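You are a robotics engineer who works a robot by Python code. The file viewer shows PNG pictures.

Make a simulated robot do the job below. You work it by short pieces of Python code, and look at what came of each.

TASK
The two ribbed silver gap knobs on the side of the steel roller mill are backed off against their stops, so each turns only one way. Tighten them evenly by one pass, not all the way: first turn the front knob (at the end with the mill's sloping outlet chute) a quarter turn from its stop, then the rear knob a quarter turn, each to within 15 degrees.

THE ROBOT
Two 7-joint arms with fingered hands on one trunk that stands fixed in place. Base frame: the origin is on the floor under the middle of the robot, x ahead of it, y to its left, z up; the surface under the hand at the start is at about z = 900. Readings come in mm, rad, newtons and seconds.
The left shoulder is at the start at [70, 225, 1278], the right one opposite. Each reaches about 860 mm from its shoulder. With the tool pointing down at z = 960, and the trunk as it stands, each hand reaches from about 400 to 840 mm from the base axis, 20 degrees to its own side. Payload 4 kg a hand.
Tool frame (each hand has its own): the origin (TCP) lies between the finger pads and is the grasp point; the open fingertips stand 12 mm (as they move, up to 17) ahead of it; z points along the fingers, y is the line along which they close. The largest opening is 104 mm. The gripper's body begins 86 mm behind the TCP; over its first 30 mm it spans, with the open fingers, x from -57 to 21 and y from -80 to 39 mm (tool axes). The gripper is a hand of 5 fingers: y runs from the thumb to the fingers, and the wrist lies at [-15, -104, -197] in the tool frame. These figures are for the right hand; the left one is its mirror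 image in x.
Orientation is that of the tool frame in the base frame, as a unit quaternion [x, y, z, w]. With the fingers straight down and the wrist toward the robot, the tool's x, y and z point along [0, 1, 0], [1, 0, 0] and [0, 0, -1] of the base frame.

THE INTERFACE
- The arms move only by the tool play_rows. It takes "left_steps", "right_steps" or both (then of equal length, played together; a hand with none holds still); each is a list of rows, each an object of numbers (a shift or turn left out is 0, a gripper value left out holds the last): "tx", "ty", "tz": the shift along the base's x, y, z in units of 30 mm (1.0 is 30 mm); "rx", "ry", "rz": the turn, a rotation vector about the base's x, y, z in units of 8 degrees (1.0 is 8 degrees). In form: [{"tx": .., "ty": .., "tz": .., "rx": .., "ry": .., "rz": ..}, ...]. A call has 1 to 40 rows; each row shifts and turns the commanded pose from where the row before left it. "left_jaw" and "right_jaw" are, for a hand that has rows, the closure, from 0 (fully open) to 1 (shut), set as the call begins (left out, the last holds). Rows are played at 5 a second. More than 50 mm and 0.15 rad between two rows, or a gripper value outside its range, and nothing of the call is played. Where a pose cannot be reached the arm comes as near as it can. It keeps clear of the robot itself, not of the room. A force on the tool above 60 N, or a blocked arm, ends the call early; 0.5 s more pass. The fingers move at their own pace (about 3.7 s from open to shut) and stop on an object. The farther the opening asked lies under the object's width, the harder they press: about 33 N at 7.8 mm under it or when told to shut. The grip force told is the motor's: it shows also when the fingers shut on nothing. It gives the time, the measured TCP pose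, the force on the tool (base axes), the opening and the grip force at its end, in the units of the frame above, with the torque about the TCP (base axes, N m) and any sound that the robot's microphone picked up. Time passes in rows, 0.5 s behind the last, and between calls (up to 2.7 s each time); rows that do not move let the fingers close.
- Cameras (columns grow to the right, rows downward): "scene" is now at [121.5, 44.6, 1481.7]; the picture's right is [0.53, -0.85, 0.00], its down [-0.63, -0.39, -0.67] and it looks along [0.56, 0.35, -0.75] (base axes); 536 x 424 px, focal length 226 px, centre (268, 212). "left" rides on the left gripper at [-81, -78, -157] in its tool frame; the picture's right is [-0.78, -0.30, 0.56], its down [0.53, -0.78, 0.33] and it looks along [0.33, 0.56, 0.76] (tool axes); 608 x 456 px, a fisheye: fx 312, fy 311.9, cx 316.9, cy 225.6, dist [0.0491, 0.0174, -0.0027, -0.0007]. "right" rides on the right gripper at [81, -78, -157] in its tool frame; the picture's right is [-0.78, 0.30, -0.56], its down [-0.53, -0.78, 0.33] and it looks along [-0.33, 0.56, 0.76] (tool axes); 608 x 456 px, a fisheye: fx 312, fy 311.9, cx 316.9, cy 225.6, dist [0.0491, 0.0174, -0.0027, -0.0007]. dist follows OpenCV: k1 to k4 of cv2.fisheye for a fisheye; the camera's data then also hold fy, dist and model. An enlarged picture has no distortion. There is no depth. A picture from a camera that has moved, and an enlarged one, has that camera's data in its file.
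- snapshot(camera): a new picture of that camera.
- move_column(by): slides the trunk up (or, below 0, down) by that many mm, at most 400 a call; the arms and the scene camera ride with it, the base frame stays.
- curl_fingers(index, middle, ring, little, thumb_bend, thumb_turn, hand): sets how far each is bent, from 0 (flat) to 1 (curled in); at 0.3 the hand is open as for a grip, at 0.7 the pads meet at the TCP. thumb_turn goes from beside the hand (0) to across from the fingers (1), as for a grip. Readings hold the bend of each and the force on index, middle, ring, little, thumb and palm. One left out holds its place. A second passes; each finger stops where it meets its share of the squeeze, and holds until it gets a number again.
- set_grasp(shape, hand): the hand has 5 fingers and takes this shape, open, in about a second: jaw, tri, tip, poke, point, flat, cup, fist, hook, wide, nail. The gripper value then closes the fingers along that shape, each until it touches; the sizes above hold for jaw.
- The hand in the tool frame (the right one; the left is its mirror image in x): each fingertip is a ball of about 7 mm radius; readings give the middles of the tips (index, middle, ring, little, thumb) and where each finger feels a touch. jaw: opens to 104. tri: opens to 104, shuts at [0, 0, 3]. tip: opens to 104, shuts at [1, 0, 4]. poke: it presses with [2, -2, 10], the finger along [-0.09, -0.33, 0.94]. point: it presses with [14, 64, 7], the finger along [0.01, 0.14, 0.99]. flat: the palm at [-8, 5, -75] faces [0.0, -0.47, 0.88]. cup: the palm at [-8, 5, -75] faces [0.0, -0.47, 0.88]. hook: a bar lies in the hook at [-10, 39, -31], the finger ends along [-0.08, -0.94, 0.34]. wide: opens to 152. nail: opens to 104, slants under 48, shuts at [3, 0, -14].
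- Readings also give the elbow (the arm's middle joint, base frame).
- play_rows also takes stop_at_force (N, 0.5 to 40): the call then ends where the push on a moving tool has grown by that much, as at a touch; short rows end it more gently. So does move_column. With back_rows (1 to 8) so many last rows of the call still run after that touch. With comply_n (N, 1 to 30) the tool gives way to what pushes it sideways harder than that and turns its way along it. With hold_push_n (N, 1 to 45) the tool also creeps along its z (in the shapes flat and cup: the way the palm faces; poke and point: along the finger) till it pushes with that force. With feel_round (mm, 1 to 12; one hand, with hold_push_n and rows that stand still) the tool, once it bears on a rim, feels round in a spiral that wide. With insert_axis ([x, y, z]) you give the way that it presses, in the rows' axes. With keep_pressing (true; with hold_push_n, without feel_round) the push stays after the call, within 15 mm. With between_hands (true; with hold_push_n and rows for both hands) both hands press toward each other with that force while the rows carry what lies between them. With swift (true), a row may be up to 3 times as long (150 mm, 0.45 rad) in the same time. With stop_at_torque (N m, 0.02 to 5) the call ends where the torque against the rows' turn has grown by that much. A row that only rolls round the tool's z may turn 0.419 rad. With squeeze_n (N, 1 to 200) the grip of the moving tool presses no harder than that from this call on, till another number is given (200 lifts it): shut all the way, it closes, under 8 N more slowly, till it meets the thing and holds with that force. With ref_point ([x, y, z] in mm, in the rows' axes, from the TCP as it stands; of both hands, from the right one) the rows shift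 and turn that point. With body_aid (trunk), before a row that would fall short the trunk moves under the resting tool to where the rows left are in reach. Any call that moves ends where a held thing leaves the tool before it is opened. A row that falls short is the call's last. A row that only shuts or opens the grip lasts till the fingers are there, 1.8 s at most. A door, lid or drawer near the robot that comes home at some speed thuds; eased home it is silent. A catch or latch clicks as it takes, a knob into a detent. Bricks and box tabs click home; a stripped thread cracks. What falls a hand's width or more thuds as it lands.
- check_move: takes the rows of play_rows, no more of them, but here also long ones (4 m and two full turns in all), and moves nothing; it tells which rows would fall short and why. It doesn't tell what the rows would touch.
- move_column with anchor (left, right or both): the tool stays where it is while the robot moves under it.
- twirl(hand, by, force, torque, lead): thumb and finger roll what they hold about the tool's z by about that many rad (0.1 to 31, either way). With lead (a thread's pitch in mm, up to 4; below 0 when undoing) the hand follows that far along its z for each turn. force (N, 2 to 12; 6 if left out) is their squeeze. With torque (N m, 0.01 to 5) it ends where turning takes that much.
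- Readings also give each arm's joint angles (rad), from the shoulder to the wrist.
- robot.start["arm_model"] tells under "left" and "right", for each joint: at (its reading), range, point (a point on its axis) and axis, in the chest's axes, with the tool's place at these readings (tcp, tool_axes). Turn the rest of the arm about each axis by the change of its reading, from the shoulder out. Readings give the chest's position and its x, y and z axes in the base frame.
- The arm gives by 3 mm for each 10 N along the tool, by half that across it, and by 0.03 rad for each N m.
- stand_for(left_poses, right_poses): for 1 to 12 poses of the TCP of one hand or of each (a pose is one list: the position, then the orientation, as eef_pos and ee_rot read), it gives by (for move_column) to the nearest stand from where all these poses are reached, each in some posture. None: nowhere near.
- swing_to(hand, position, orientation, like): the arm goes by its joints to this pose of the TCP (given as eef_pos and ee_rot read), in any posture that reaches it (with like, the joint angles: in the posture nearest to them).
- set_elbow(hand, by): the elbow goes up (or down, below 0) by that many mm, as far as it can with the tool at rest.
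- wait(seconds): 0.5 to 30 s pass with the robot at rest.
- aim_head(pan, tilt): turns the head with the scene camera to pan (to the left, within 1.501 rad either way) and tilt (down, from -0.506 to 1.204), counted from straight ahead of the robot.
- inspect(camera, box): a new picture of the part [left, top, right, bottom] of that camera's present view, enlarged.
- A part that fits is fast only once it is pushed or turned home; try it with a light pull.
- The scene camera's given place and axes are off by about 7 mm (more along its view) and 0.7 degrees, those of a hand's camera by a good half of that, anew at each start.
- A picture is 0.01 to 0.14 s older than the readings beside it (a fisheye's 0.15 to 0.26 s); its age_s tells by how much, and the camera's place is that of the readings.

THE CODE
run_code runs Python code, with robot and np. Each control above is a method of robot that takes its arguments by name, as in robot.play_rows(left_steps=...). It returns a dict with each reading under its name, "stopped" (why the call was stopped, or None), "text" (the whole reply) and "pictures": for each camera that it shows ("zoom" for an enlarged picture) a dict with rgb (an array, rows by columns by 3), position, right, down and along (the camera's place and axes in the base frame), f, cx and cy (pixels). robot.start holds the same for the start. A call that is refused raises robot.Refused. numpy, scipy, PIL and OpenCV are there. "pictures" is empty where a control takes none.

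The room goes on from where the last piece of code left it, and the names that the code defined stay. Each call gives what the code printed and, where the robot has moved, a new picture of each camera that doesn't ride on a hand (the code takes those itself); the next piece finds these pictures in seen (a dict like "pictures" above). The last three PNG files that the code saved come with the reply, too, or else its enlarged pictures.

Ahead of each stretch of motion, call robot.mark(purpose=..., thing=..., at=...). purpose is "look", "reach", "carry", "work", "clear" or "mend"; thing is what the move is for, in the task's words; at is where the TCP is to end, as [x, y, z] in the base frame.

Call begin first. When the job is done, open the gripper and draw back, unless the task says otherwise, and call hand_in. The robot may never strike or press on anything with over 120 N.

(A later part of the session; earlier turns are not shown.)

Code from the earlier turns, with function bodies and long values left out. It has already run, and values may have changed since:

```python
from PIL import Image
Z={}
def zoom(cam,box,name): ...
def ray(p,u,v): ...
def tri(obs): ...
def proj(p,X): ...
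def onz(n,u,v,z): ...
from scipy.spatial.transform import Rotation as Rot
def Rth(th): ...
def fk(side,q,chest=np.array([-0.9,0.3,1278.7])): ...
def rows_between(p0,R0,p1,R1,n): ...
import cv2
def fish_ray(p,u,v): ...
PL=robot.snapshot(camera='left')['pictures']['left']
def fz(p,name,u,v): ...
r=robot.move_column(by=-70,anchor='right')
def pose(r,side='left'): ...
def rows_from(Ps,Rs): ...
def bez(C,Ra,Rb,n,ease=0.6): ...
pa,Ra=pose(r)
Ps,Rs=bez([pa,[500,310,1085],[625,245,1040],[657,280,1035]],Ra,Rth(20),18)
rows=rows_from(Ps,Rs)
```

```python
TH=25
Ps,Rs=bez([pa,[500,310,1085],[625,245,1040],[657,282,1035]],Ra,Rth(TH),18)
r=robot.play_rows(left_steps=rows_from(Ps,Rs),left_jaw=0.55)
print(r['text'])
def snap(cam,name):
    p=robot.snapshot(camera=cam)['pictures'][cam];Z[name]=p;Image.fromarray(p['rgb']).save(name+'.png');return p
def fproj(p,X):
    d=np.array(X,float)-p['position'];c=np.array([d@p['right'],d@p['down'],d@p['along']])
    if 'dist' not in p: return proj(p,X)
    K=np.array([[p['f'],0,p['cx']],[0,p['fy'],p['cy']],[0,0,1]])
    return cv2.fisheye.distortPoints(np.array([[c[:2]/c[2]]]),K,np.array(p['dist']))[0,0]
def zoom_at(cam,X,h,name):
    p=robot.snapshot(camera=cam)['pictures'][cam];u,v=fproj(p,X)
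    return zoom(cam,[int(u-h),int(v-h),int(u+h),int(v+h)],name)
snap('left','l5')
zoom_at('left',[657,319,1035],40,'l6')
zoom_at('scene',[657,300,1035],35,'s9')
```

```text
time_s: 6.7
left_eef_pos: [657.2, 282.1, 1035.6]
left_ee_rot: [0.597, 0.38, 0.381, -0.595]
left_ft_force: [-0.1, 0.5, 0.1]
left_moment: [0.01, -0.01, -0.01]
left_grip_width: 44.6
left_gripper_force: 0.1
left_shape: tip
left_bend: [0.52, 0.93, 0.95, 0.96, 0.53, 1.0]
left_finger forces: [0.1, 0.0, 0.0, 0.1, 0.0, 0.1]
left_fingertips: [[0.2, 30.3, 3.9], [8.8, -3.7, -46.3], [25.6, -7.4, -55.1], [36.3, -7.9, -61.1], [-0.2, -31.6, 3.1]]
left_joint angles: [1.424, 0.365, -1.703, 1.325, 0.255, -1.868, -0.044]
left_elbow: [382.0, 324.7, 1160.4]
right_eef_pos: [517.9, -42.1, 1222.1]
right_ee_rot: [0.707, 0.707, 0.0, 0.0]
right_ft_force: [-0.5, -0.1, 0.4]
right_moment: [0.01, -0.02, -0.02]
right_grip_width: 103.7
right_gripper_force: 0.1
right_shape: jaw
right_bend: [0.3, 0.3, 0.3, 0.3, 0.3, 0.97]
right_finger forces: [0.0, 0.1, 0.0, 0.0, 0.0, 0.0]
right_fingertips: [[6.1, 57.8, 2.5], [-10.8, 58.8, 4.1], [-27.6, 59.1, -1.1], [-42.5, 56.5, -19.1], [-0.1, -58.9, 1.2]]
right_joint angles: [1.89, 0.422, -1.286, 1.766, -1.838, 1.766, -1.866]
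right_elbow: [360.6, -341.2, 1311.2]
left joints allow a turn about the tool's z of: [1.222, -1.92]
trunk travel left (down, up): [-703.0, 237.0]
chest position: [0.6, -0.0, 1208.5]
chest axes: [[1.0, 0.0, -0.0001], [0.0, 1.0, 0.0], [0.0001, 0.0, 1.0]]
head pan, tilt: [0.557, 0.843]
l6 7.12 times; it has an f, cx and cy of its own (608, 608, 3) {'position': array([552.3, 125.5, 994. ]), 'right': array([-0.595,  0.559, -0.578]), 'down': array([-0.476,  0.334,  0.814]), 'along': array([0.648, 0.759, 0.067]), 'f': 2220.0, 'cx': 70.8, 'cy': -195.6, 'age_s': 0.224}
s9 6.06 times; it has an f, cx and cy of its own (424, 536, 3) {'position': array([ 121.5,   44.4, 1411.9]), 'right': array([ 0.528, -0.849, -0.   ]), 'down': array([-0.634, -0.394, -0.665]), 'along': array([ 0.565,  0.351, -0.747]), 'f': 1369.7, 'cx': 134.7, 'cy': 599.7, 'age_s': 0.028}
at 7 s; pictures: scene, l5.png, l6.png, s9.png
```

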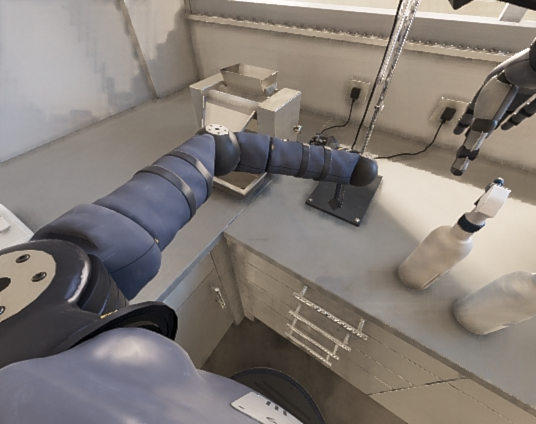

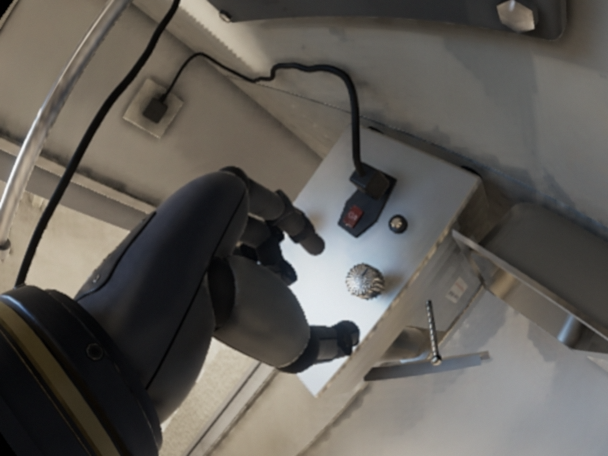

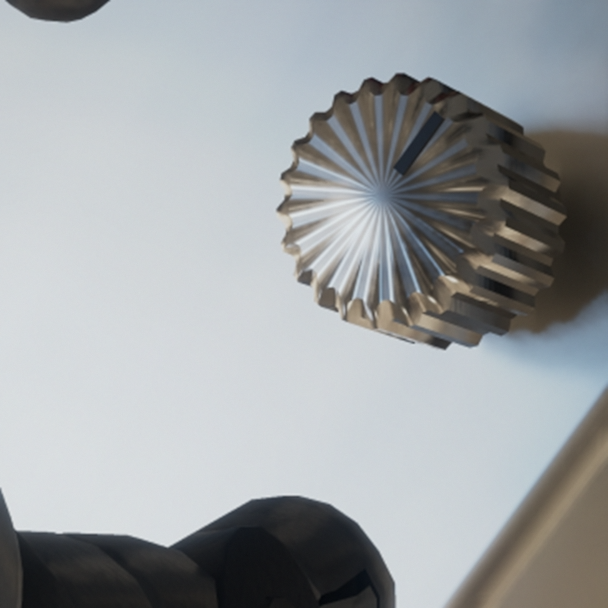

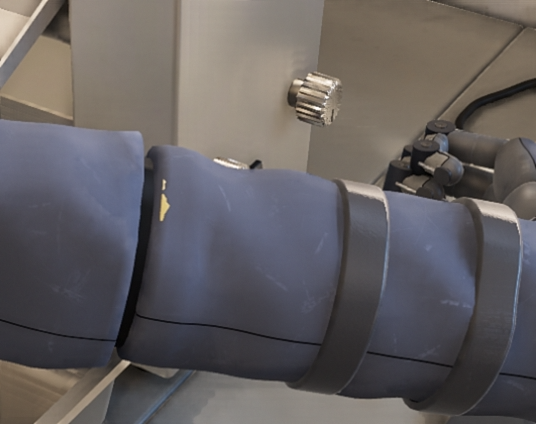

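```python
print(tri([('l6',381,197),('l1',339,416)]))
print(tri([('l6',381,197),('l4',304,453)]))
print(tri([('l6',381,197),('r1',281,390)]))
print(tri([('l6',381,197),('l4',304,453),('l1',339,416),('r1',281,390)]))
pc,Rc=pose(r)
zoom('left',[270,150,430,370],'l7')
im=Z['l7']['rgb'].copy()
im=(255*(im/255.)**0.6).astype(np.uint8)
for i in [0,4]:
    X=pc+Rc@np.array(r['left_fingertips'][i]);u=proj(Z['l7'],X);d=(X-Z['l7']['position'])@Z['l7']['along']
    cv2.circle(im,tuple(int(a) for a in u),int(7*Z['l7']['f']/d),(255,0,0),1);print(u)
Image.fromarray(im).save('l7a.png')
zoom('left',[200,0,580,240],'l8')
zoom_at('right',[700,319,1035],45,'r5')
```

```text
(array([ 659.75 ,  320.609, 1024.613]), [3.3, 3.3])
(array([ 658.666,  319.793, 1024.434]), [2.8, 2.8])
(array([ 663.697,  329.507, 1024.041]), [1.8, 1.8])
(array([ 660.25 ,  321.218, 1026.679]), [4.8, 2.6, 2.3, 4.6])
l7 2.53 times; it has an f, cx and cy of its own (608, 608, 3) {'position': array([552.3, 125.5, 994. ]), 'right': array([-0.595,  0.559, -0.578]), 'down': array([-0.476,  0.334,  0.814]), 'along': array([0.648, 0.759, 0.067]), 'f': 790.7, 'cx': 208.8, 'cy': 202.2, 'age_s': 0.224}
[186.235 255.731]
[264.917 482.011]
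l8 1.11 times; it has an f, cx and cy of its own (608, 608, 3) {'position': array([552.3, 125.5, 994. ]), 'right': array([-0.595,  0.559, -0.578]), 'down': array([-0.476,  0.334,  0.814]), 'along': array([0.648, 0.759, 0.067]), 'f': 347.1, 'cx': 159.7, 'cy': 486.0, 'age_s': 0.224}
r5 2.65 times; it has an f, cx and cy of its own (608, 608, 3) {'position': array([ 441. ,   41. , 1378.9]), 'right': array([ 0.296, -0.777,  0.556]), 'down': array([-0.777, -0.535, -0.333]), 'along': array([ 0.556, -0.333, -0.761]), 'f': 827.3, 'cx': 1241.3, 'cy': 976.0, 'age_s': 0.187}
at 7 s; pictures: l7a.png, l8.png, r5.png
```

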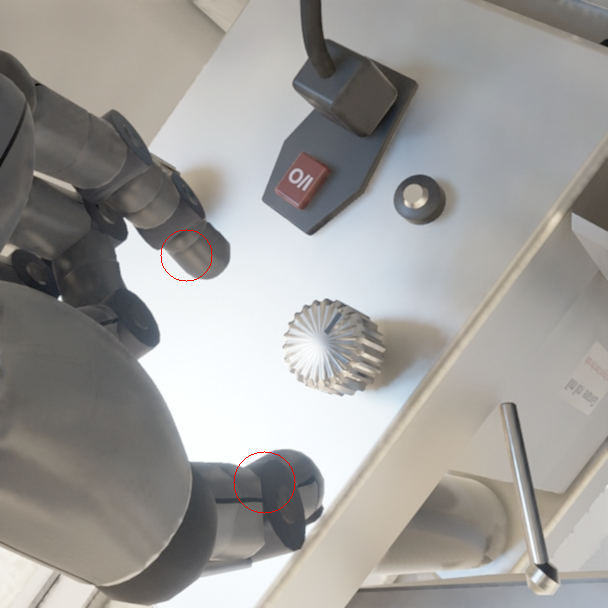

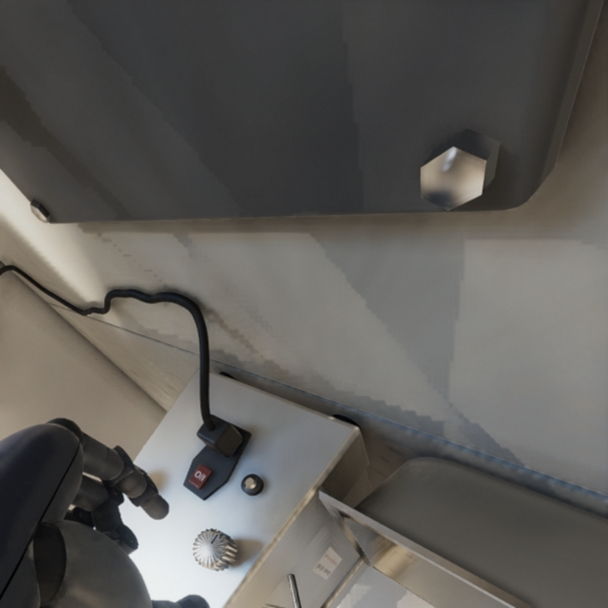

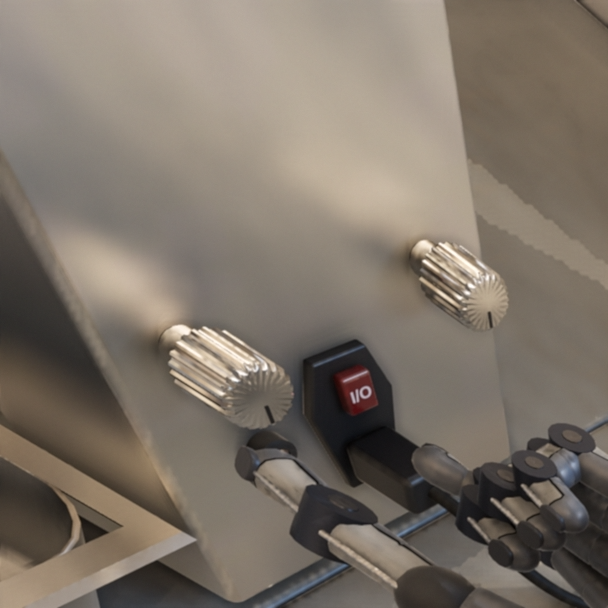

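```python
Xi=pc+Rc@np.array(r['left_fingertips'][0]);Xt=pc+Rc@np.array(r['left_fingertips'][4])
zoom_at('left',Xi,28,'li');zoom_at('left',Xt,28,'lt');zoom_at('right',(Xi+Xt)/2,26,'rf')
def gam(n,g=0.55):
    return (255*(Z[n]['rgb']/255.)**g).astype(np.uint8)
for n in ['li','lt']: Image.fromarray(gam(n)).save(n+'.png')
Image.fromarray(gam('rf',0.8)).save('rf.png')
print(proj(Z['li'],Xi),proj(Z['lt'],Xt),proj(Z['rf'],Xi),proj(Z['rf'],Xt))
```

```text
li 7.27 times; it has an f, cx and cy of its own (608, 608, 3) {'position': array([552.3, 125.5, 994. ]), 'right': array([-0.595,  0.559, -0.578]), 'down': array([-0.476,  0.334,  0.814]), 'along': array([0.648, 0.759, 0.067]), 'f': 2268.1, 'cx': 369.7, 'cy': 153.8, 'age_s': 0.224}
lt 7.27 times; it has an f, cx and cy of its own (608, 608, 3) {'position': array([552.3, 125.5, 994. ]), 'right': array([-0.595,  0.559, -0.578]), 'down': array([-0.476,  0.334,  0.814]), 'along': array([0.648, 0.759, 0.067]), 'f': 2268.1, 'cx': 140.7, 'cy': -505.8, 'age_s': 0.224}
rf 4.97 times; it has an f, cx and cy of its own (608, 608, 3) {'position': array([ 441. ,   41. , 1378.9]), 'right': array([ 0.296, -0.777,  0.556]), 'down': array([-0.777, -0.535, -0.333]), 'along': array([ 0.556, -0.333, -0.761]), 'f': 1550.0, 'cx': 1982.4, 'cy': 1284.0, 'age_s': 0.187}
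[304.973 307.351] [301.669 296.83 ] [474.559 322.119] [185.104 344.999]
at 7 s; pictures: li.png, lt.png, rf.png
```

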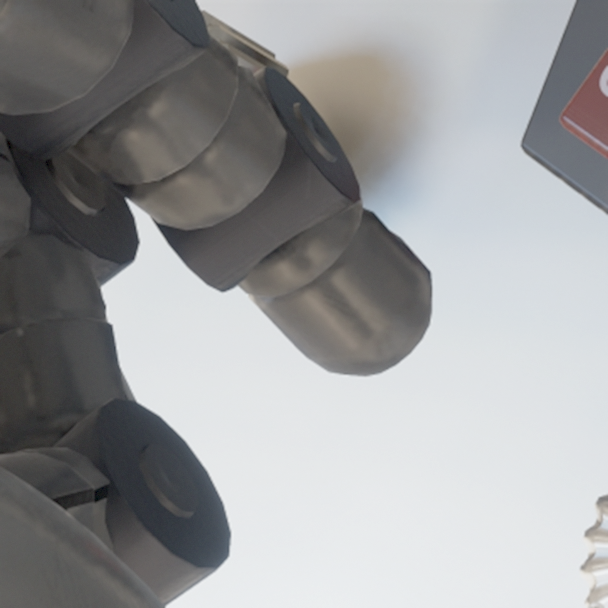

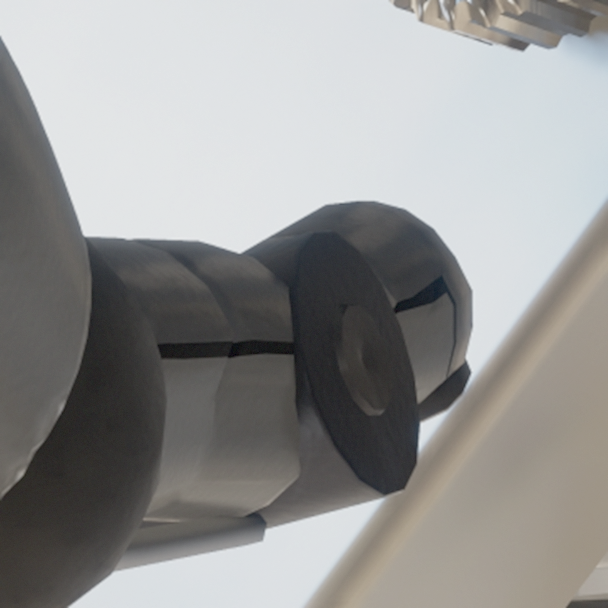

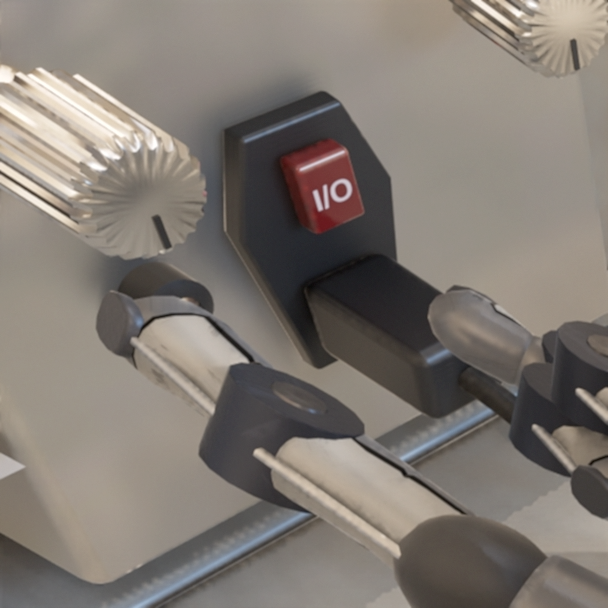

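```python
from scipy.optimize import least_squares
OBS={
'front':[('s2',292,236,5),('r1',281,390,2),('r5',262,395,2),('rf',146,199,3),('l1',339,416,4),('l4',304,453,3),('l6',381,197,2)],
'rear':[('s3',313,219,5),('r1',487,304,2),('r5',486,300,2),('l1',174,185,4),('l4',196,302,3)],
'btn':[('s2',235,366,4),('r1',305,451,2),('l1',340,544,4),('l4',315,564,3),('l7',413,195,2)],
'sFL':[('l2',210,486,2),('r2',164,464,2),('s4',199,329,2),('l8',453,178,4)],
'sBL':[('l2',61,353,2),('r2',331,310,2),('s4',256,248,2),('l8',38,212,3)],
'sFR':[('l2',420,354,2),('r2',337,557,2),('s4',291,370,2)],
'sBR':[('l2',198,243,2),('r2',450,396,2),('s4',336,279,2)],
'hbf':[('r1',259,579,3),('r5',232,600,3),('l8',358,428,2)],
'hbr':[('r1',511,444,3),('l8',201,362,2)],
'tray':[('r1',222,521,2),('r5',196,540,2),('l3',362,84,2),('l7',572,213,3),('s8',364,316,2)],
'sw':[('r1',373,389,2),('rf',333,194,3),('s2',331,226,4),('l7',299,179,2)],
}
KNOWN=[(Xi,'li',358,300,15),(Xt,'lt',372,302,20),(Xi,'rf',468,320,12)]
def corr(n,par):
    p=dict(Z[n]);k={'l':0,'r':1,'s':2}[n[0]];e=par[6*k:6*k+6]
    B=np.array([p['right'],p['down'],p['along']]).T
    p['position']=p['position']+B@e[:3];B=B@Rot.from_rotvec(e[3:]).as_matrix()
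    p['right'],p['down'],p['along']=B.T;return p
def ba(use_known=True):
    names=list(OBS);X0=[tri([o[:3] for o in OBS[k]])[0] for k in names]
    def res(x):
        par=x[:18];out=[par/np.array(([3]*3+[0.006]*3)*2+[5,5,8]+[0.01]*3)]
        for j,k in enumerate(names):
            X=x[18+3*j:21+3*j]
            for n,u,v,sg in OBS[k]:
                p=corr(n,par);d=(X-p['position'])@p['along'];sg2=np.hypot(sg,0.5*p['f']/d)
                out.append((proj(p,X)-[u,v])/sg2)
        if use_known:
            for X,n,u,v,sg in KNOWN: out.append((proj(corr(n,par),X)-[u,v])/sg)
        return np.concatenate(out)
    S=least_squares(res,np.concatenate([np.zeros(18),*X0]),x_scale='jac')
    sd=np.sqrt(np.diag(np.linalg.inv(S.jac.T@S.jac)))
    print('cost',S.cost,len(S.fun));print(S.x[:18].reshape(3,6))
    for j,k in enumerate(names): print(k,S.x[18+3*j:21+3*j].round(1),sd[18+3*j:21+3*j].round(1))
    return S.x[:18],{k:S.x[18+3*j:21+3*j] for j,k in enumerate(names)}
ba(False);PAR,PT=ba(True)
def ony(n,u,v,y):
    o,d=ray(corr(n,PAR),u,v);return o+d*(y-o[1])/d[1]
yf=PT['front'][1]
c=ony('l6',381,197,yf)
for uv in [(400,171),(439,117),(277,210),(400,73),(318,303)]:
    X=ony('l6',*uv,yf)-c;print(X,np.linalg.norm(X),np.degrees(np.arctan2(-X[0],-X[2])))
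for uv in [(307,373),(371,458),(251,412),(314,505),(238,457),(271,503)]:
    o,d=ray(corr('l1',PAR),*uv);nrm=PT['front']-o;nrm[1]=0
    print(o+d*((PT['front']-o)@nrm)/(d@nrm))
```

```text
cost 7.489971029728487 108
[[-4.407  0.976  0.176 -0.003 -0.001  0.001]
 [-0.058  1.04   0.574 -0.001 -0.     0.   ]
 [-1.244  2.48   0.554 -0.009 -0.003 -0.013]]
front [ 661.9  324.  1027.3] [2.8 1.1 0.9]
rear [ 762.   323.7 1029.3] [3.5 1.4 1.4]
btn [674.5 340.6 976.6] [3.  1.2 1. ]
sFL [594.5 189.6 917.2] [2.8 1.4 2.2]
sBL [824.2 189.4 916.5] [5.  1.5 2.6]
sFR [594.4  45.2 919.3] [3.4 2.  3.7]
sBR [823.   44.5 917.7] [5.9 2.4 4.7]
hbf [640.  351.1 909.5] [3.1 2.2 2.2]
hbr [797.9 353.5 903.2] [5.2 3.2 3. ]
tray [634.1 344.2 957.3] [2.8 1.3 1.2]
sw [712.  339.6 992.1] [3.2 1.4 1.1]
cost 7.835297518661559 114
[[-4.828  0.125  1.165 -0.003 -0.002  0.001]
 [ 0.069  0.412  0.97  -0.001  0.     0.001]
 [-1.103  2.237  0.847 -0.009 -0.003 -0.012]]
front [ 663.4  324.4 1027.1] [1.3 0.9 0.7]
rear [ 763.5  324.1 1029.1] [2.  1.3 1.3]
btn [675.9 341.  976.3] [1.5 1.  0.8]
sFL [595.9 190.  916.7] [1.6 1.4 2. ]
sBL [826.  189.7 916. ] [3.7 1.4 2.4]
sFR [595.9  45.3 918.5] [2.4 1.9 3.5]
sBR [825.2  44.5 916.8] [4.9 2.3 4.5]
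hbf [641.5 351.5 909.1] [1.9 2.1 2.1]
hbr [799.7 354.  902.7] [4.  3.1 2.9]
tray [635.5 344.6 956.9] [1.4 1.1 1.1]
sw [713.5 340.1 991.8] [1.6 1.2 0.9]
[-0.     0.    -3.268] 3.268033345783445 0.0014640724737241839
[  0.041   0.    -10.005] 10.004866787114144 -0.23649029168628588
[8.772 0.    8.149] 11.972545217825763 -132.89177064206342
[  6.567   0.    -11.002] 12.8127786980347 -30.83247412769873
[-1.306  0.    12.376] 12.444393024044354 173.9772804435999
[ 672.465  324.982 1035.757]
[ 654.985  323.966 1019.022]
[ 673.048  339.759 1036.316]
[ 654.374  340.026 1018.436]
[ 668.457  347.796 1031.92 ]
[ 658.971  347.626 1022.838]
at 7 s; pictures: none, as the robot has not moved
```

```python
G1=np.array([663.3,328,1027.3])
robot.mark(purpose='reach',thing='front gap knob',at=G1.tolist())
pa=np.array([657,282,1035.])
Ps,Rs=bez([pa,pa+[4,12,-5],G1-[0,22,0],G1],Rth(TH),Rth(TH),6)
rows=rows_from(Ps,Rs)
print(robot.check_move(left_steps=rows)['text'])
r=robot.play_rows(left_steps=rows,stop_at_force=6)
def brief(r):
    for l in r['text'].split('\n'):
        if not l.startswith(('right','chest axes','head','trunk')): print(l)
    print('stopped',r['stopped'])
brief(r)
zoom_at('left',PT['front'],60,'l9');Image.fromarray(gam('l9',0.7)).save('l9.png')
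zoom_at('right',PT['front']+[10,0,0],26,'r6')
```

```text
every row is in reach
left fingertips at the last pose, as now bent (base frame): [[691.0, 331.0, 1014.0], [664.0, 280.0, 1037.0], [668.0, 272.0, 1053.0], [672.0, 266.0, 1064.0], [634.0, 330.0, 1041.0]]
time_s: 9.1
left_eef_pos: [663.8, 326.9, 1027.8]
left_ee_rot: [0.598, 0.38, 0.381, -0.595]
left_ft_force: [-0.9, -1.1, 0.8]
left_moment: [0.01, -0.03, -0.02]
left_grip_width: 44.6
left_gripper_force: 0.1
left_shape: tip
left_bend: [0.52, 0.93, 0.95, 0.96, 0.53, 1.0]
left_finger forces: [0.0, 0.0, 0.0, 0.0, 0.1, 0.0]
left_fingertips: [[0.2, 30.3, 3.9], [8.8, -3.7, -46.3], [25.6, -7.4, -55.1], [36.3, -7.9, -61.1], [-0.2, -31.6, 3.1]]
left_joint angles: [1.426, 0.456, -1.724, 1.332, 0.25, -1.784, -0.04]
left_elbow: [372.4, 353.2, 1159.2]
left joints allow a turn about the tool's z of: [1.222, -1.745]
chest position: [0.6, -0.0, 1208.4]
stopped None
l9 4.80 times; it has an f, cx and cy of its own (608, 608, 3) {'position': array([558.9, 167.6, 986.3]), 'right': array([-0.593,  0.559, -0.58 ]), 'down': array([-0.477,  0.336,  0.812]), 'along': array([0.648, 0.758, 0.067]), 'f': 1497.1, 'cx': 287.8, 'cy': 7.9, 'age_s': 0.205}
r6 4.47 times; it has an f, cx and cy of its own (608, 608, 3) {'position': array([ 441.1,   41. , 1378.8]), 'right': array([ 0.296, -0.777,  0.556]), 'down': array([-0.777, -0.534, -0.333]), 'along': array([ 0.556, -0.333, -0.761]), 'f': 1395.7, 'cx': 1941.7, 'cy': 1324.0, 'age_s': 0.202}
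at 9 s; pictures: scene, l9.png, r6.png
```

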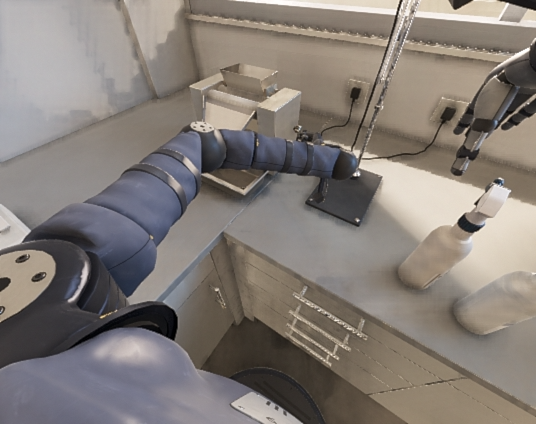

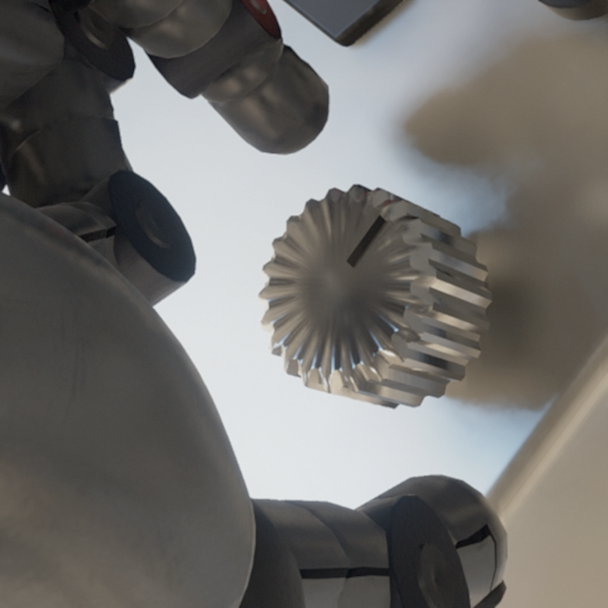

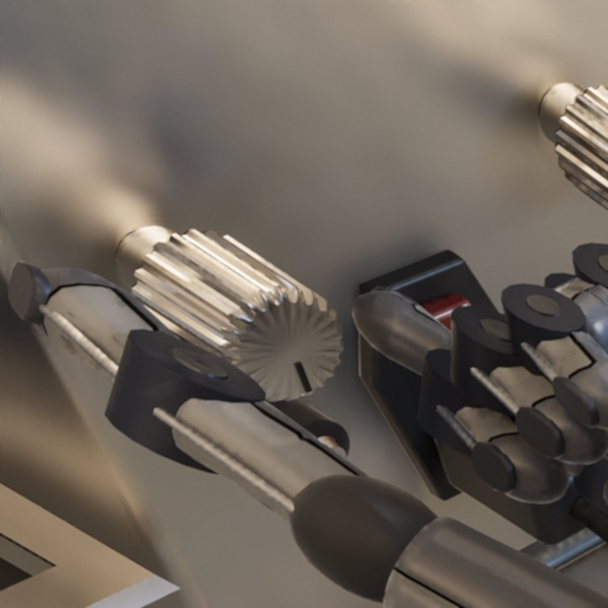

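```python
print(ony('l9',336,287,yf))
robot.mark(purpose='work',thing='front gap knob',at=G1.tolist())
r=robot.twirl(hand='left',by=1.0,force=6)
brief(r)
def face(n,C,name,h=20,sc=14,g=0.7):
    # rectified view of the knob face as seen from outside: right=+x, up=+z
    p=corr(n,PAR);N=2*h*sc
    src=np.float32([proj(p,C+[a,0,b]) for a,b in [(-h,h),(h,h),(h,-h),(-h,-h)]])
    M=cv2.getPerspectiveTransform(src,np.float32([[0,0],[N,0],[N,N],[0,N]]))
    im=cv2.warpPerspective(gam(n,g),M,(N,N),flags=cv2.INTER_CUBIC)
    for a in range(0,360,15):
        d=np.array([-np.sin(np.radians(a)),np.cos(np.radians(a))])
        cv2.line(im,tuple((N/2+d*14*sc).astype(int).tolist()),tuple((N/2+d*15.5*sc).astype(int).tolist()),(255,0,0),1)
        if a%45==0: cv2.putText(im,str(a),tuple((N/2+d*17.5*sc+[-12,5]).astype(int).tolist()),0,0.5,(255,0,0),1)
    cv2.circle(im,(N//2,N//2),2,(255,0,0),-1)
    Image.fromarray(im).save(name+'.png');return im
zoom_at('left',PT['front'],60,'l10');Image.fromarray(gam('l10',0.7)).save('l10.png')
zoom_at('right',PT['front']+[10,0,0],26,'r7')
_=face('l10',PT['front'],'f1')
```

```text
[ 664.507  324.424 1027.743]
time_s: 16.7
left_eef_pos: [663.8, 327.2, 1027.6]
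left_ee_rot: [0.597, 0.38, 0.381, -0.595]
left_ft_force: [-0.3, -0.3, 0.3]
left_mean force: [-0.15, 0.28, 0.14]
left_moment: [-0.01, 0.01, 0.01]
left_grip_width: 30.2
left_gripper_force: 0.1
left_shape: tip
left_bend: [0.58, 0.95, 0.97, 0.98, 0.6, 1.0]
left_finger forces: [0.0, 0.1, 0.0, 0.0, 0.0, 0.1]
left_fingertips: [[-2.4, 22.5, 3.5], [8.4, -3.7, -50.7], [25.6, -7.4, -58.7], [37.5, -7.5, -64.0], [3.4, -20.7, 2.5]]
left_joint angles: [1.426, 0.456, -1.724, 1.332, 0.25, -1.784, -0.04]
left_elbow: [372.4, 353.2, 1159.2]
chest position: [0.6, 0.1, 1208.4]
fingers rolled: 0.75
strokes: 2
stopped: it turns too hard, or the strokes slip, at about 0.13 N m
stopped it turns too hard, or the strokes slip, at about 0.13 N m
l10 4.80 times; it has an f, cx and cy of its own (608, 608, 3) {'position': array([559. , 167.7, 986.3]), 'right': array([-0.594,  0.558, -0.58 ]), 'down': array([-0.477,  0.336,  0.812]), 'along': array([0.648, 0.759, 0.067]), 'f': 1498.8, 'cx': 292.8, 'cy': 7.9, 'age_s': 0.234}
r7 4.47 times; it has an f, cx and cy of its own (608, 608, 3) {'position': array([ 441.1,   41.1, 1378.9]), 'right': array([ 0.296, -0.777,  0.556]), 'down': array([-0.777, -0.534, -0.333]), 'along': array([ 0.556, -0.333, -0.761]), 'f': 1395.7, 'cx': 1941.7, 'cy': 1324.0, 'age_s': 0.197}
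at 17 s; pictures: scene, l10.png, r7.png, f1.png
```

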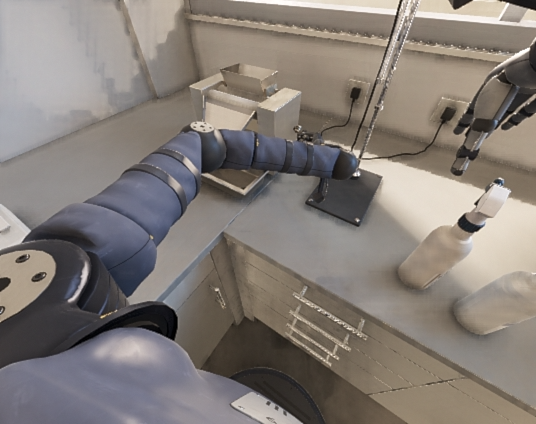

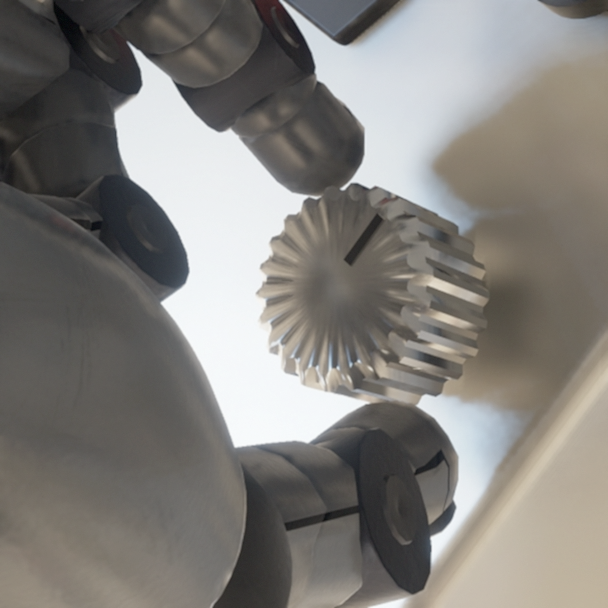

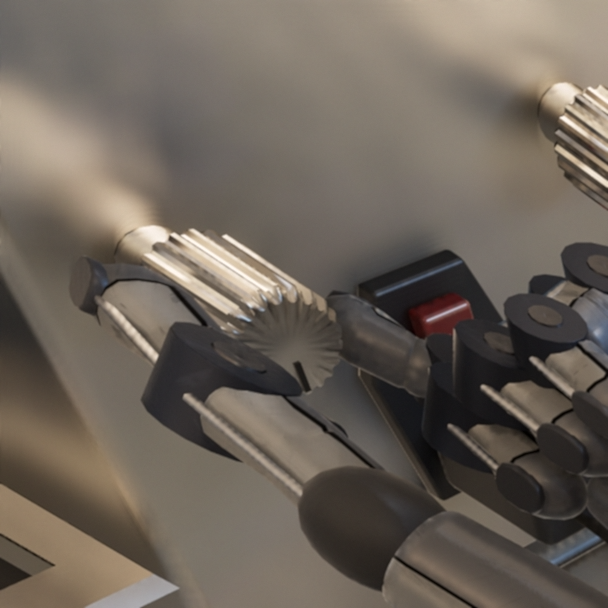

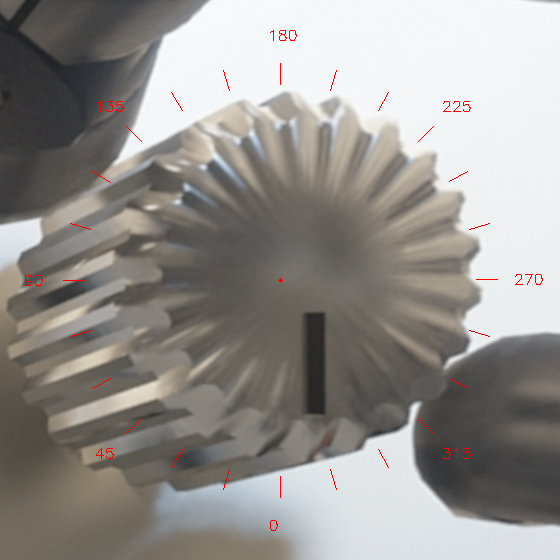

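```python
r=robot.twirl(hand='left',by=-1.0,force=6)
brief(r)
zoom_at('left',PT['front'],60,'l11');Image.fromarray(gam('l11',0.7)).save('l11.png')
zoom_at('right',PT['front']+[10,0,0],26,'r8')
CF=PT['front']+[2.4,0,0.9]
_=face('l11',CF,'f2')
```

```text
time_s: 25.8
left_eef_pos: [663.8, 327.2, 1027.8]
left_ee_rot: [0.597, 0.38, 0.381, -0.595]
left_ft_force: [-0.4, 0.9, 0.4]
left_mean force: [0.27, 0.13, 0.15]
left_moment: [0.01, -0.01, 0.02]
left_grip_width: 23.6
left_gripper_force: 0.1
left_shape: tip
left_bend: [0.59, 0.95, 0.97, 0.98, 0.65, 1.0]
left_finger forces: [0.0, 0.0, 0.0, 0.1, 0.0, 0.1]
left_fingertips: [[-8.5, 21.5, 3.5], [8.7, -3.2, -50.0], [25.6, -6.9, -57.9], [36.6, -7.1, -64.7], [7.1, -20.2, 4.0]]
left_joint angles: [1.426, 0.456, -1.724, 1.332, 0.25, -1.784, -0.04]
left_elbow: [372.4, 353.2, 1159.2]
chest position: [0.6, -0.0, 1208.4]
fingers rolled: -1.065
strokes: 3
stopped None
l11 4.80 times; it has an f, cx and cy of its own (608, 608, 3) {'position': array([559. , 167.7, 986.4]), 'right': array([-0.594,  0.558, -0.58 ]), 'down': array([-0.477,  0.336,  0.812]), 'along': array([0.648, 0.759, 0.067]), 'f': 1497.1, 'cx': 287.8, 'cy': 7.9, 'age_s': 0.229}
r8 4.47 times; it has an f, cx and cy of its own (608, 608, 3) {'position': array([ 441. ,   41. , 1378.9]), 'right': array([ 0.296, -0.777,  0.556]), 'down': array([-0.777, -0.535, -0.333]), 'along': array([ 0.556, -0.333, -0.761]), 'f': 1395.7, 'cx': 1941.7, 'cy': 1324.0, 'age_s': 0.192}
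at 26 s; pictures: scene, l11.png, r8.png, f2.png
```

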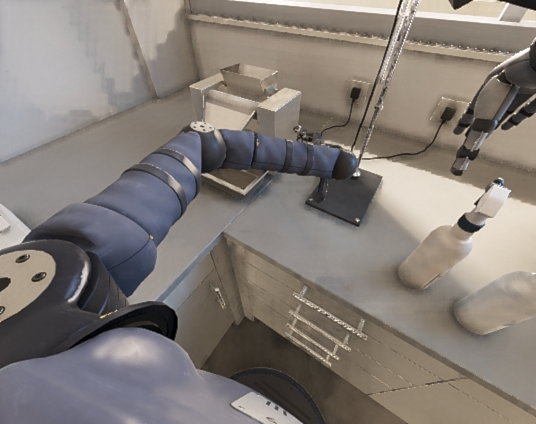

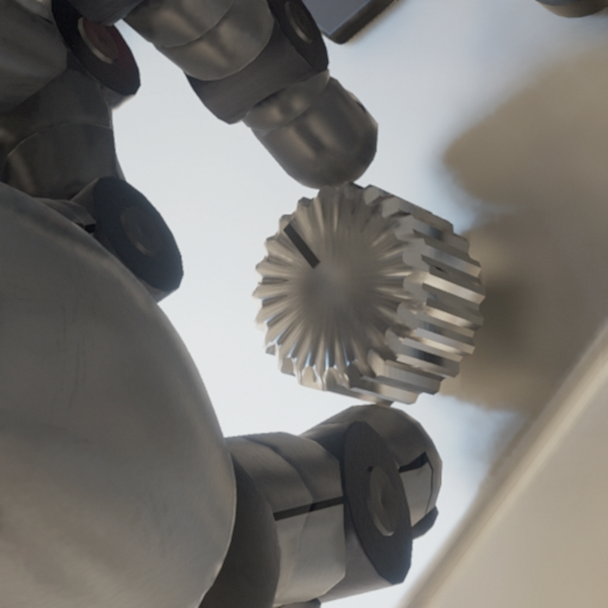

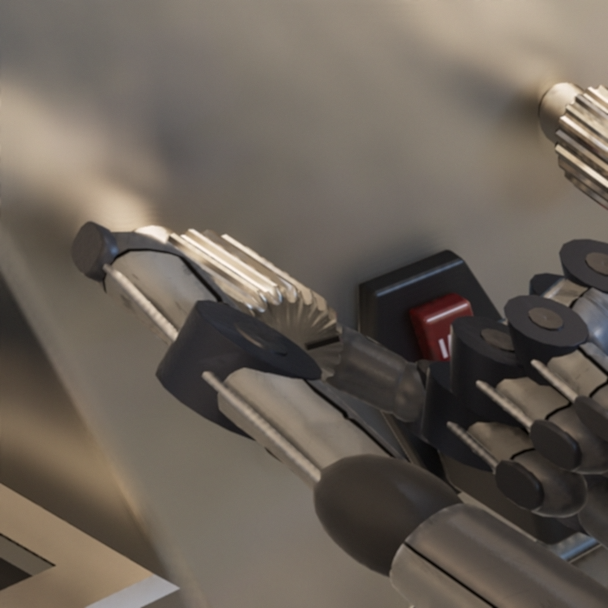

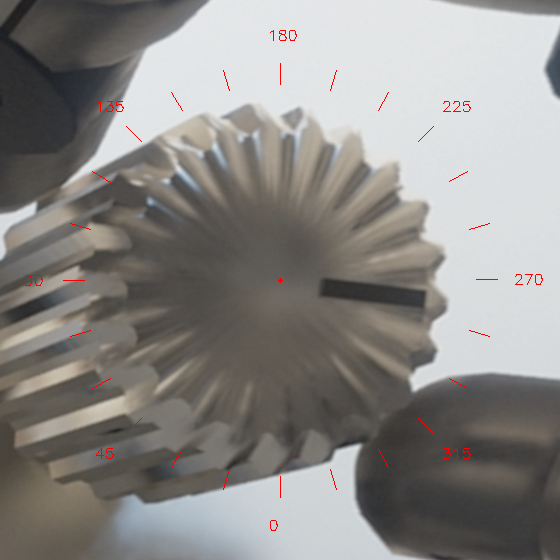

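```python
def tric(obs):
    A=np.zeros((3,3));b=np.zeros(3)
    for n,u,v in obs:
        o,d=ray(corr(n,PAR),u,v);M=np.eye(3)-np.outer(d,d);A+=M;b+=M@o
    return np.linalg.solve(A,b)
print('pole',tric([('l2',153,305),('r2',378,368),('s5',141,396)]),tric([('l2',112,8),('r2',450,192),('s5',184,280)]))
cl=np.array([(91,0),(97,100),(97,170),(92,230),(80,275),(72,305)],float)
cl=np.vstack([np.linspace(cl[i],cl[i+1],30) for i in range(len(cl)-1)])
for uv in [(428,100),(412,155),(395,205),(380,250),(372,290)]:
    best=min((tri([('r2',*uv),('l2',*c)]) for c in cl),key=lambda t:t[1][0]);print('cord',best)
G2=np.array([765,328,1027.8])
pa=G1.copy()
# U-shaped path
way=np.array([pa,pa+[0,-2,0],pa+[0,-7,0],pa+[0.5,-14,0],pa+[3,-20.5,0],pa+[12,-24,0],pa+[28,-25,0],pa+[48,-25,0],pa+[68,-25,0],pa+[85,-25,0.3],pa+[96,-24,0.5],[G2[0],G2[1]-21,G2[2]]])
rows=rows_from(way,[Rth(TH)]*len(way))
print(robot.check_move(left_steps=rows+rows_from([way[-1],G2],[Rth(TH)]*2))['text'])
zoom('scene',[290,110,390,200],'s10');snap('right','r9');
```

```text
pole [781.567 117.104 934.913] [ 780.886  118.257 1146.978]
cord (array([ 755.008,  141.943, 1184.355]), [14.8, 14.8])
cord (array([ 749.113,  139.301, 1171.35 ]), [0.3, 0.3])
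cord (array([ 754.359,  141.302, 1130.659]), [0.0, 0.0])
cord (array([ 765.742,  145.064, 1079.896]), [0.1, 0.1])
cord (array([ 801.415,  152.382, 1002.741]), [0.1, 0.1])
every row is in reach
left fingertips at the last pose, as now bent (base frame): [[784.0, 331.0, 1016.0], [765.0, 279.0, 1037.0], [769.0, 270.0, 1053.0], [774.0, 264.0, 1063.0], [747.0, 331.0, 1039.0]]
s10 4.71 times; it has an f, cx and cy of its own (424, 536, 3) {'position': array([ 121.5,   44.4, 1411.8]), 'right': array([ 0.528, -0.849, -0.   ]), 'down': array([-0.634, -0.394, -0.665]), 'along': array([ 0.565,  0.351, -0.747]), 'f': 1065.4, 'cx': -71.2, 'cy': 480.5, 'age_s': 0.033}
at 26 s; pictures: scene, s10.png, r9.png
```

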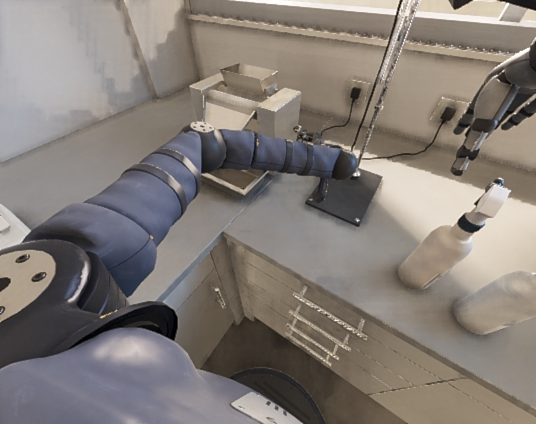

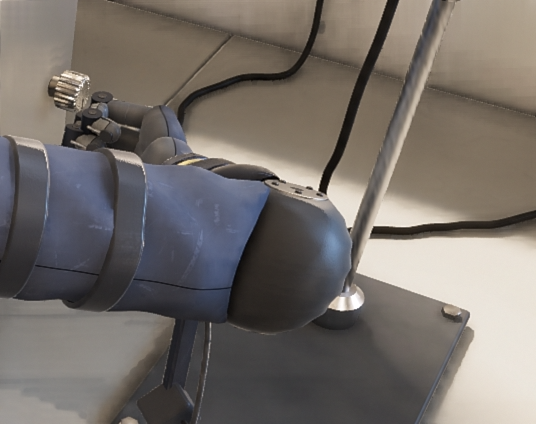

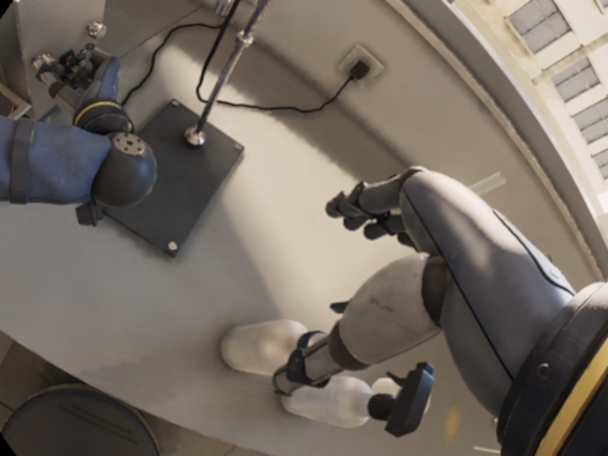

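```python
p=snap('left','l12');Image.fromarray(gam('l12',0.7)).resize((1216,912),Image.BICUBIC).save('l12.png')
zoom('right',[60,0,300,240],'r10')
zoom('scene',[310,0,460,200],'s11')
```

```text
r10 1.64 times; it has an f, cx and cy of its own (608, 608, 3) {'position': array([ 441. ,   41. , 1378.9]), 'right': array([ 0.296, -0.777,  0.556]), 'down': array([-0.777, -0.535, -0.333]), 'along': array([ 0.556, -0.333, -0.761]), 'f': 511.6, 'cx': 635.5, 'cy': 568.4, 'age_s': 0.192}
s11 2.12 times; it has an f, cx and cy of its own (424, 536, 3) {'position': array([ 121.5,   44.4, 1411.8]), 'right': array([ 0.528, -0.849, -0.   ]), 'down': array([-0.634, -0.394, -0.665]), 'along': array([ 0.565,  0.351, -0.747]), 'f': 479.4, 'cx': 20.0, 'cy': 449.4, 'age_s': 0.033}
at 26 s; pictures: l12.png, r10.png, s11.png
```

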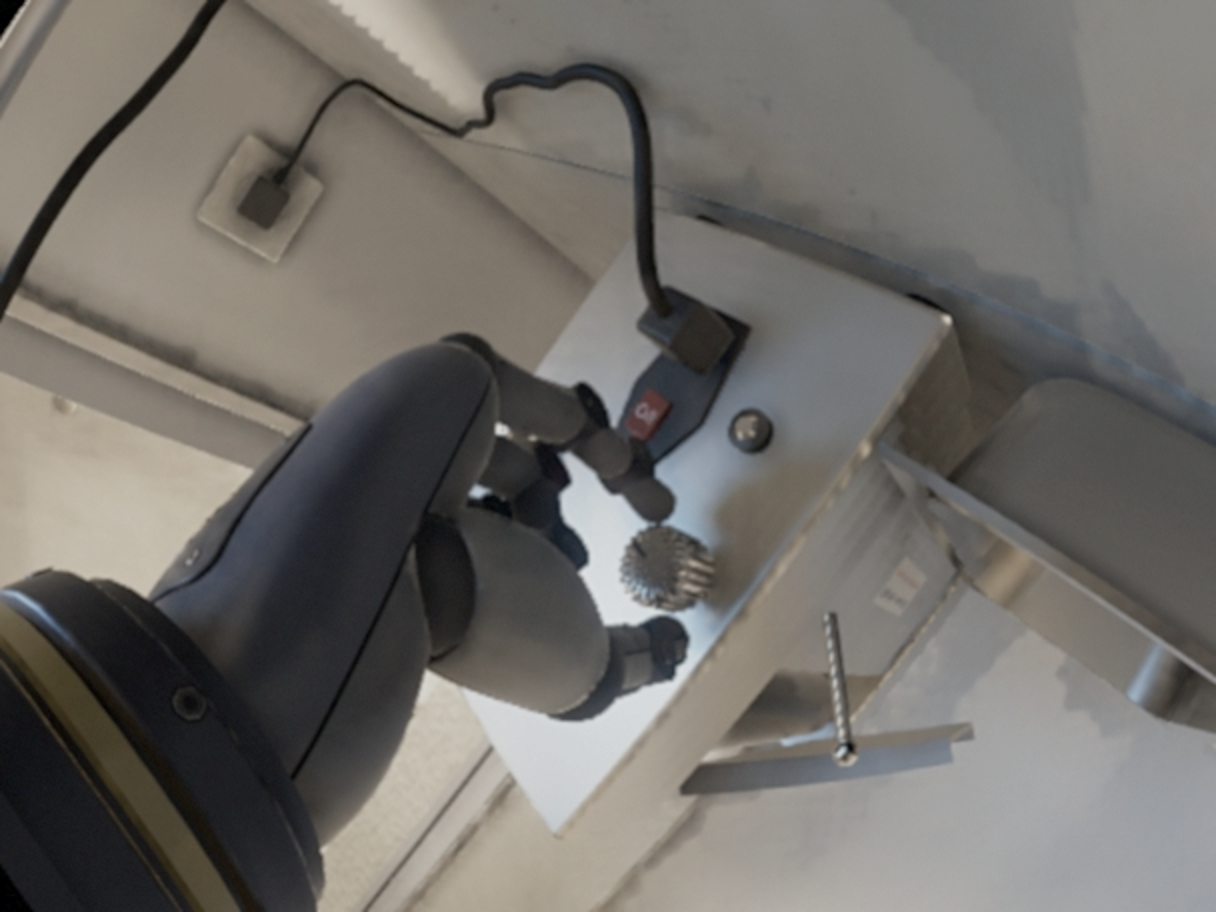

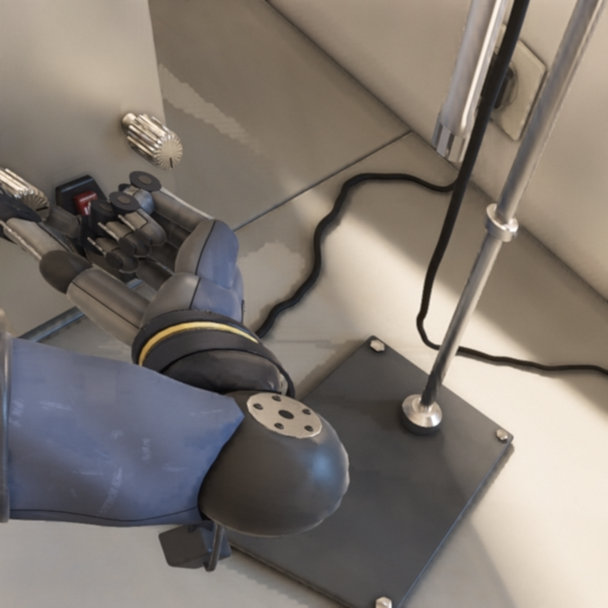

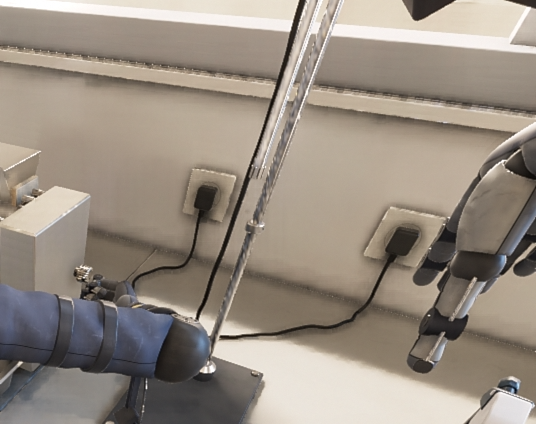

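```python
def rayc(n,u,v):
    p=corr(n,PAR)
    if 'dist' in p:
        x,y=fish_ray(p,u,v);d=p['along']+p['right']*x+p['down']*y;return p['position'],d/np.linalg.norm(d)
    return ray(p,u,v)
def tri2(a,b):
    A=np.zeros((3,3));bb=np.zeros(3)
    for o,d in (a,b):
        M=np.eye(3)-np.outer(d,d);A+=M;bb+=M@o
    x=np.linalg.solve(A,bb);return x,np.linalg.norm(M@(x-o))
def dens(c): c=np.array(c,float);return np.vstack([np.linspace(c[i],c[i+1],40) for i in range(len(c)-1)])
cr=[rayc('r10',*c) for c in dens([(523,0),(492,90),(462,180),(445,232),(431,272),(421,320),(430,345)])]
cs=[rayc('s11',*c) for c in dens([(301,0),(272,100),(244,190),(222,250),(210,285),(198,318)])]
c2=[rayc('l2',*c) for c in cl]
CORD=[]
for uv in [(215,0),(178,58),(145,96),(100,143),(52,208),(20,262),(2,300)]:
    a=rayc('l12',uv[0]/2,uv[1]/2)
    o=[min((tri2(a,b) for b in c),key=lambda t:t[1]) for c in (cr,cs,c2)]
    print([(x.round(),round(e,1)) for x,e in o]);CORD.append(o[0][0])
for y in [303,310,328]:
    for th in [15,25]:
        T=np.array([765,y,1027.8]);R=Rth(th);W=T+R@[15,-104,-197];ax=R@[0,0.602,0.799]
        out=[]
        for X in CORD:
            d=X-W;al=d@ax;out.append((round(al),round(np.linalg.norm(d-al*ax))))
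        print(y,th,out)
# size of wrist ring and hand from right camera
pc,Rc=pose(r);W=pc+Rc@[15,-104,-197];ax=Rc@[0,0.602,0.799]
for uv in [(349,470),(293,390),(262,342),(243,300),(238,245),(133,350)]:
    o,d=rayc('r10',*uv);x,e=tri2((o,d),(W,ax));print(uv,round((x-W)@ax),round(2*e))
```

```text
[(array([837., 151., 956.]), np.float64(0.0)), (array([856., 156., 956.]), np.float64(6.7)), (array([846., 151., 955.]), np.float64(0.2))]
[(array([821., 154., 981.]), np.float64(0.1)), (array([818., 155., 982.]), np.float64(1.4)), (array([824., 153., 981.]), np.float64(0.0))]
[(array([808., 152., 998.]), np.float64(0.0)), (array([796., 153., 998.]), np.float64(0.0)), (array([814., 152., 998.]), np.float64(0.0))]
[(array([ 792.,  148., 1017.]), np.float64(0.1)), (array([ 777.,  150., 1015.]), np.float64(0.1)), (array([ 804.,  147., 1018.]), np.float64(0.2))]
[(array([ 780.,  146., 1039.]), np.float64(0.0)), (array([ 766.,  147., 1036.]), np.float64(0.0)), (array([ 794.,  145., 1042.]), np.float64(0.0))]
[(array([ 773.,  145., 1056.]), np.float64(0.1)), (array([ 761.,  146., 1052.]), np.float64(0.1)), (array([ 788.,  143., 1060.]), np.float64(0.1))]
[(array([ 770.,  145., 1067.]), np.float64(0.0)), (array([ 759.,  146., 1063.]), np.float64(0.1)), (array([ 781.,  144., 1071.]), np.float64(0.1))]
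303 15 [(152, 142), (141, 116), (129, 100), (114, 83), (102, 68), (94, 62), (91, 61)]
303 25 [(156, 141), (143, 116), (131, 100), (114, 82), (100, 66), (91, 58), (87, 55)]
310 15 [(146, 146), (135, 120), (124, 104), (108, 87), (96, 72), (88, 66), (85, 65)]
310 25 [(151, 145), (138, 120), (125, 104), (108, 86), (94, 70), (85, 62), (81, 59)]
328 15 [(132, 155), (121, 130), (109, 115), (94, 97), (82, 83), (74, 76), (71, 75)]
328 25 [(136, 155), (123, 130), (111, 114), (94, 97), (80, 81), (71, 72), (67, 69)]
(349, 470) -25 33
(293, 390) 39 31
(262, 342) 79 31
(243, 300) 115 35
(238, 245) 156 50
(133, 350) 96 26
at 26 s; pictures: none, as the robot has not moved
```

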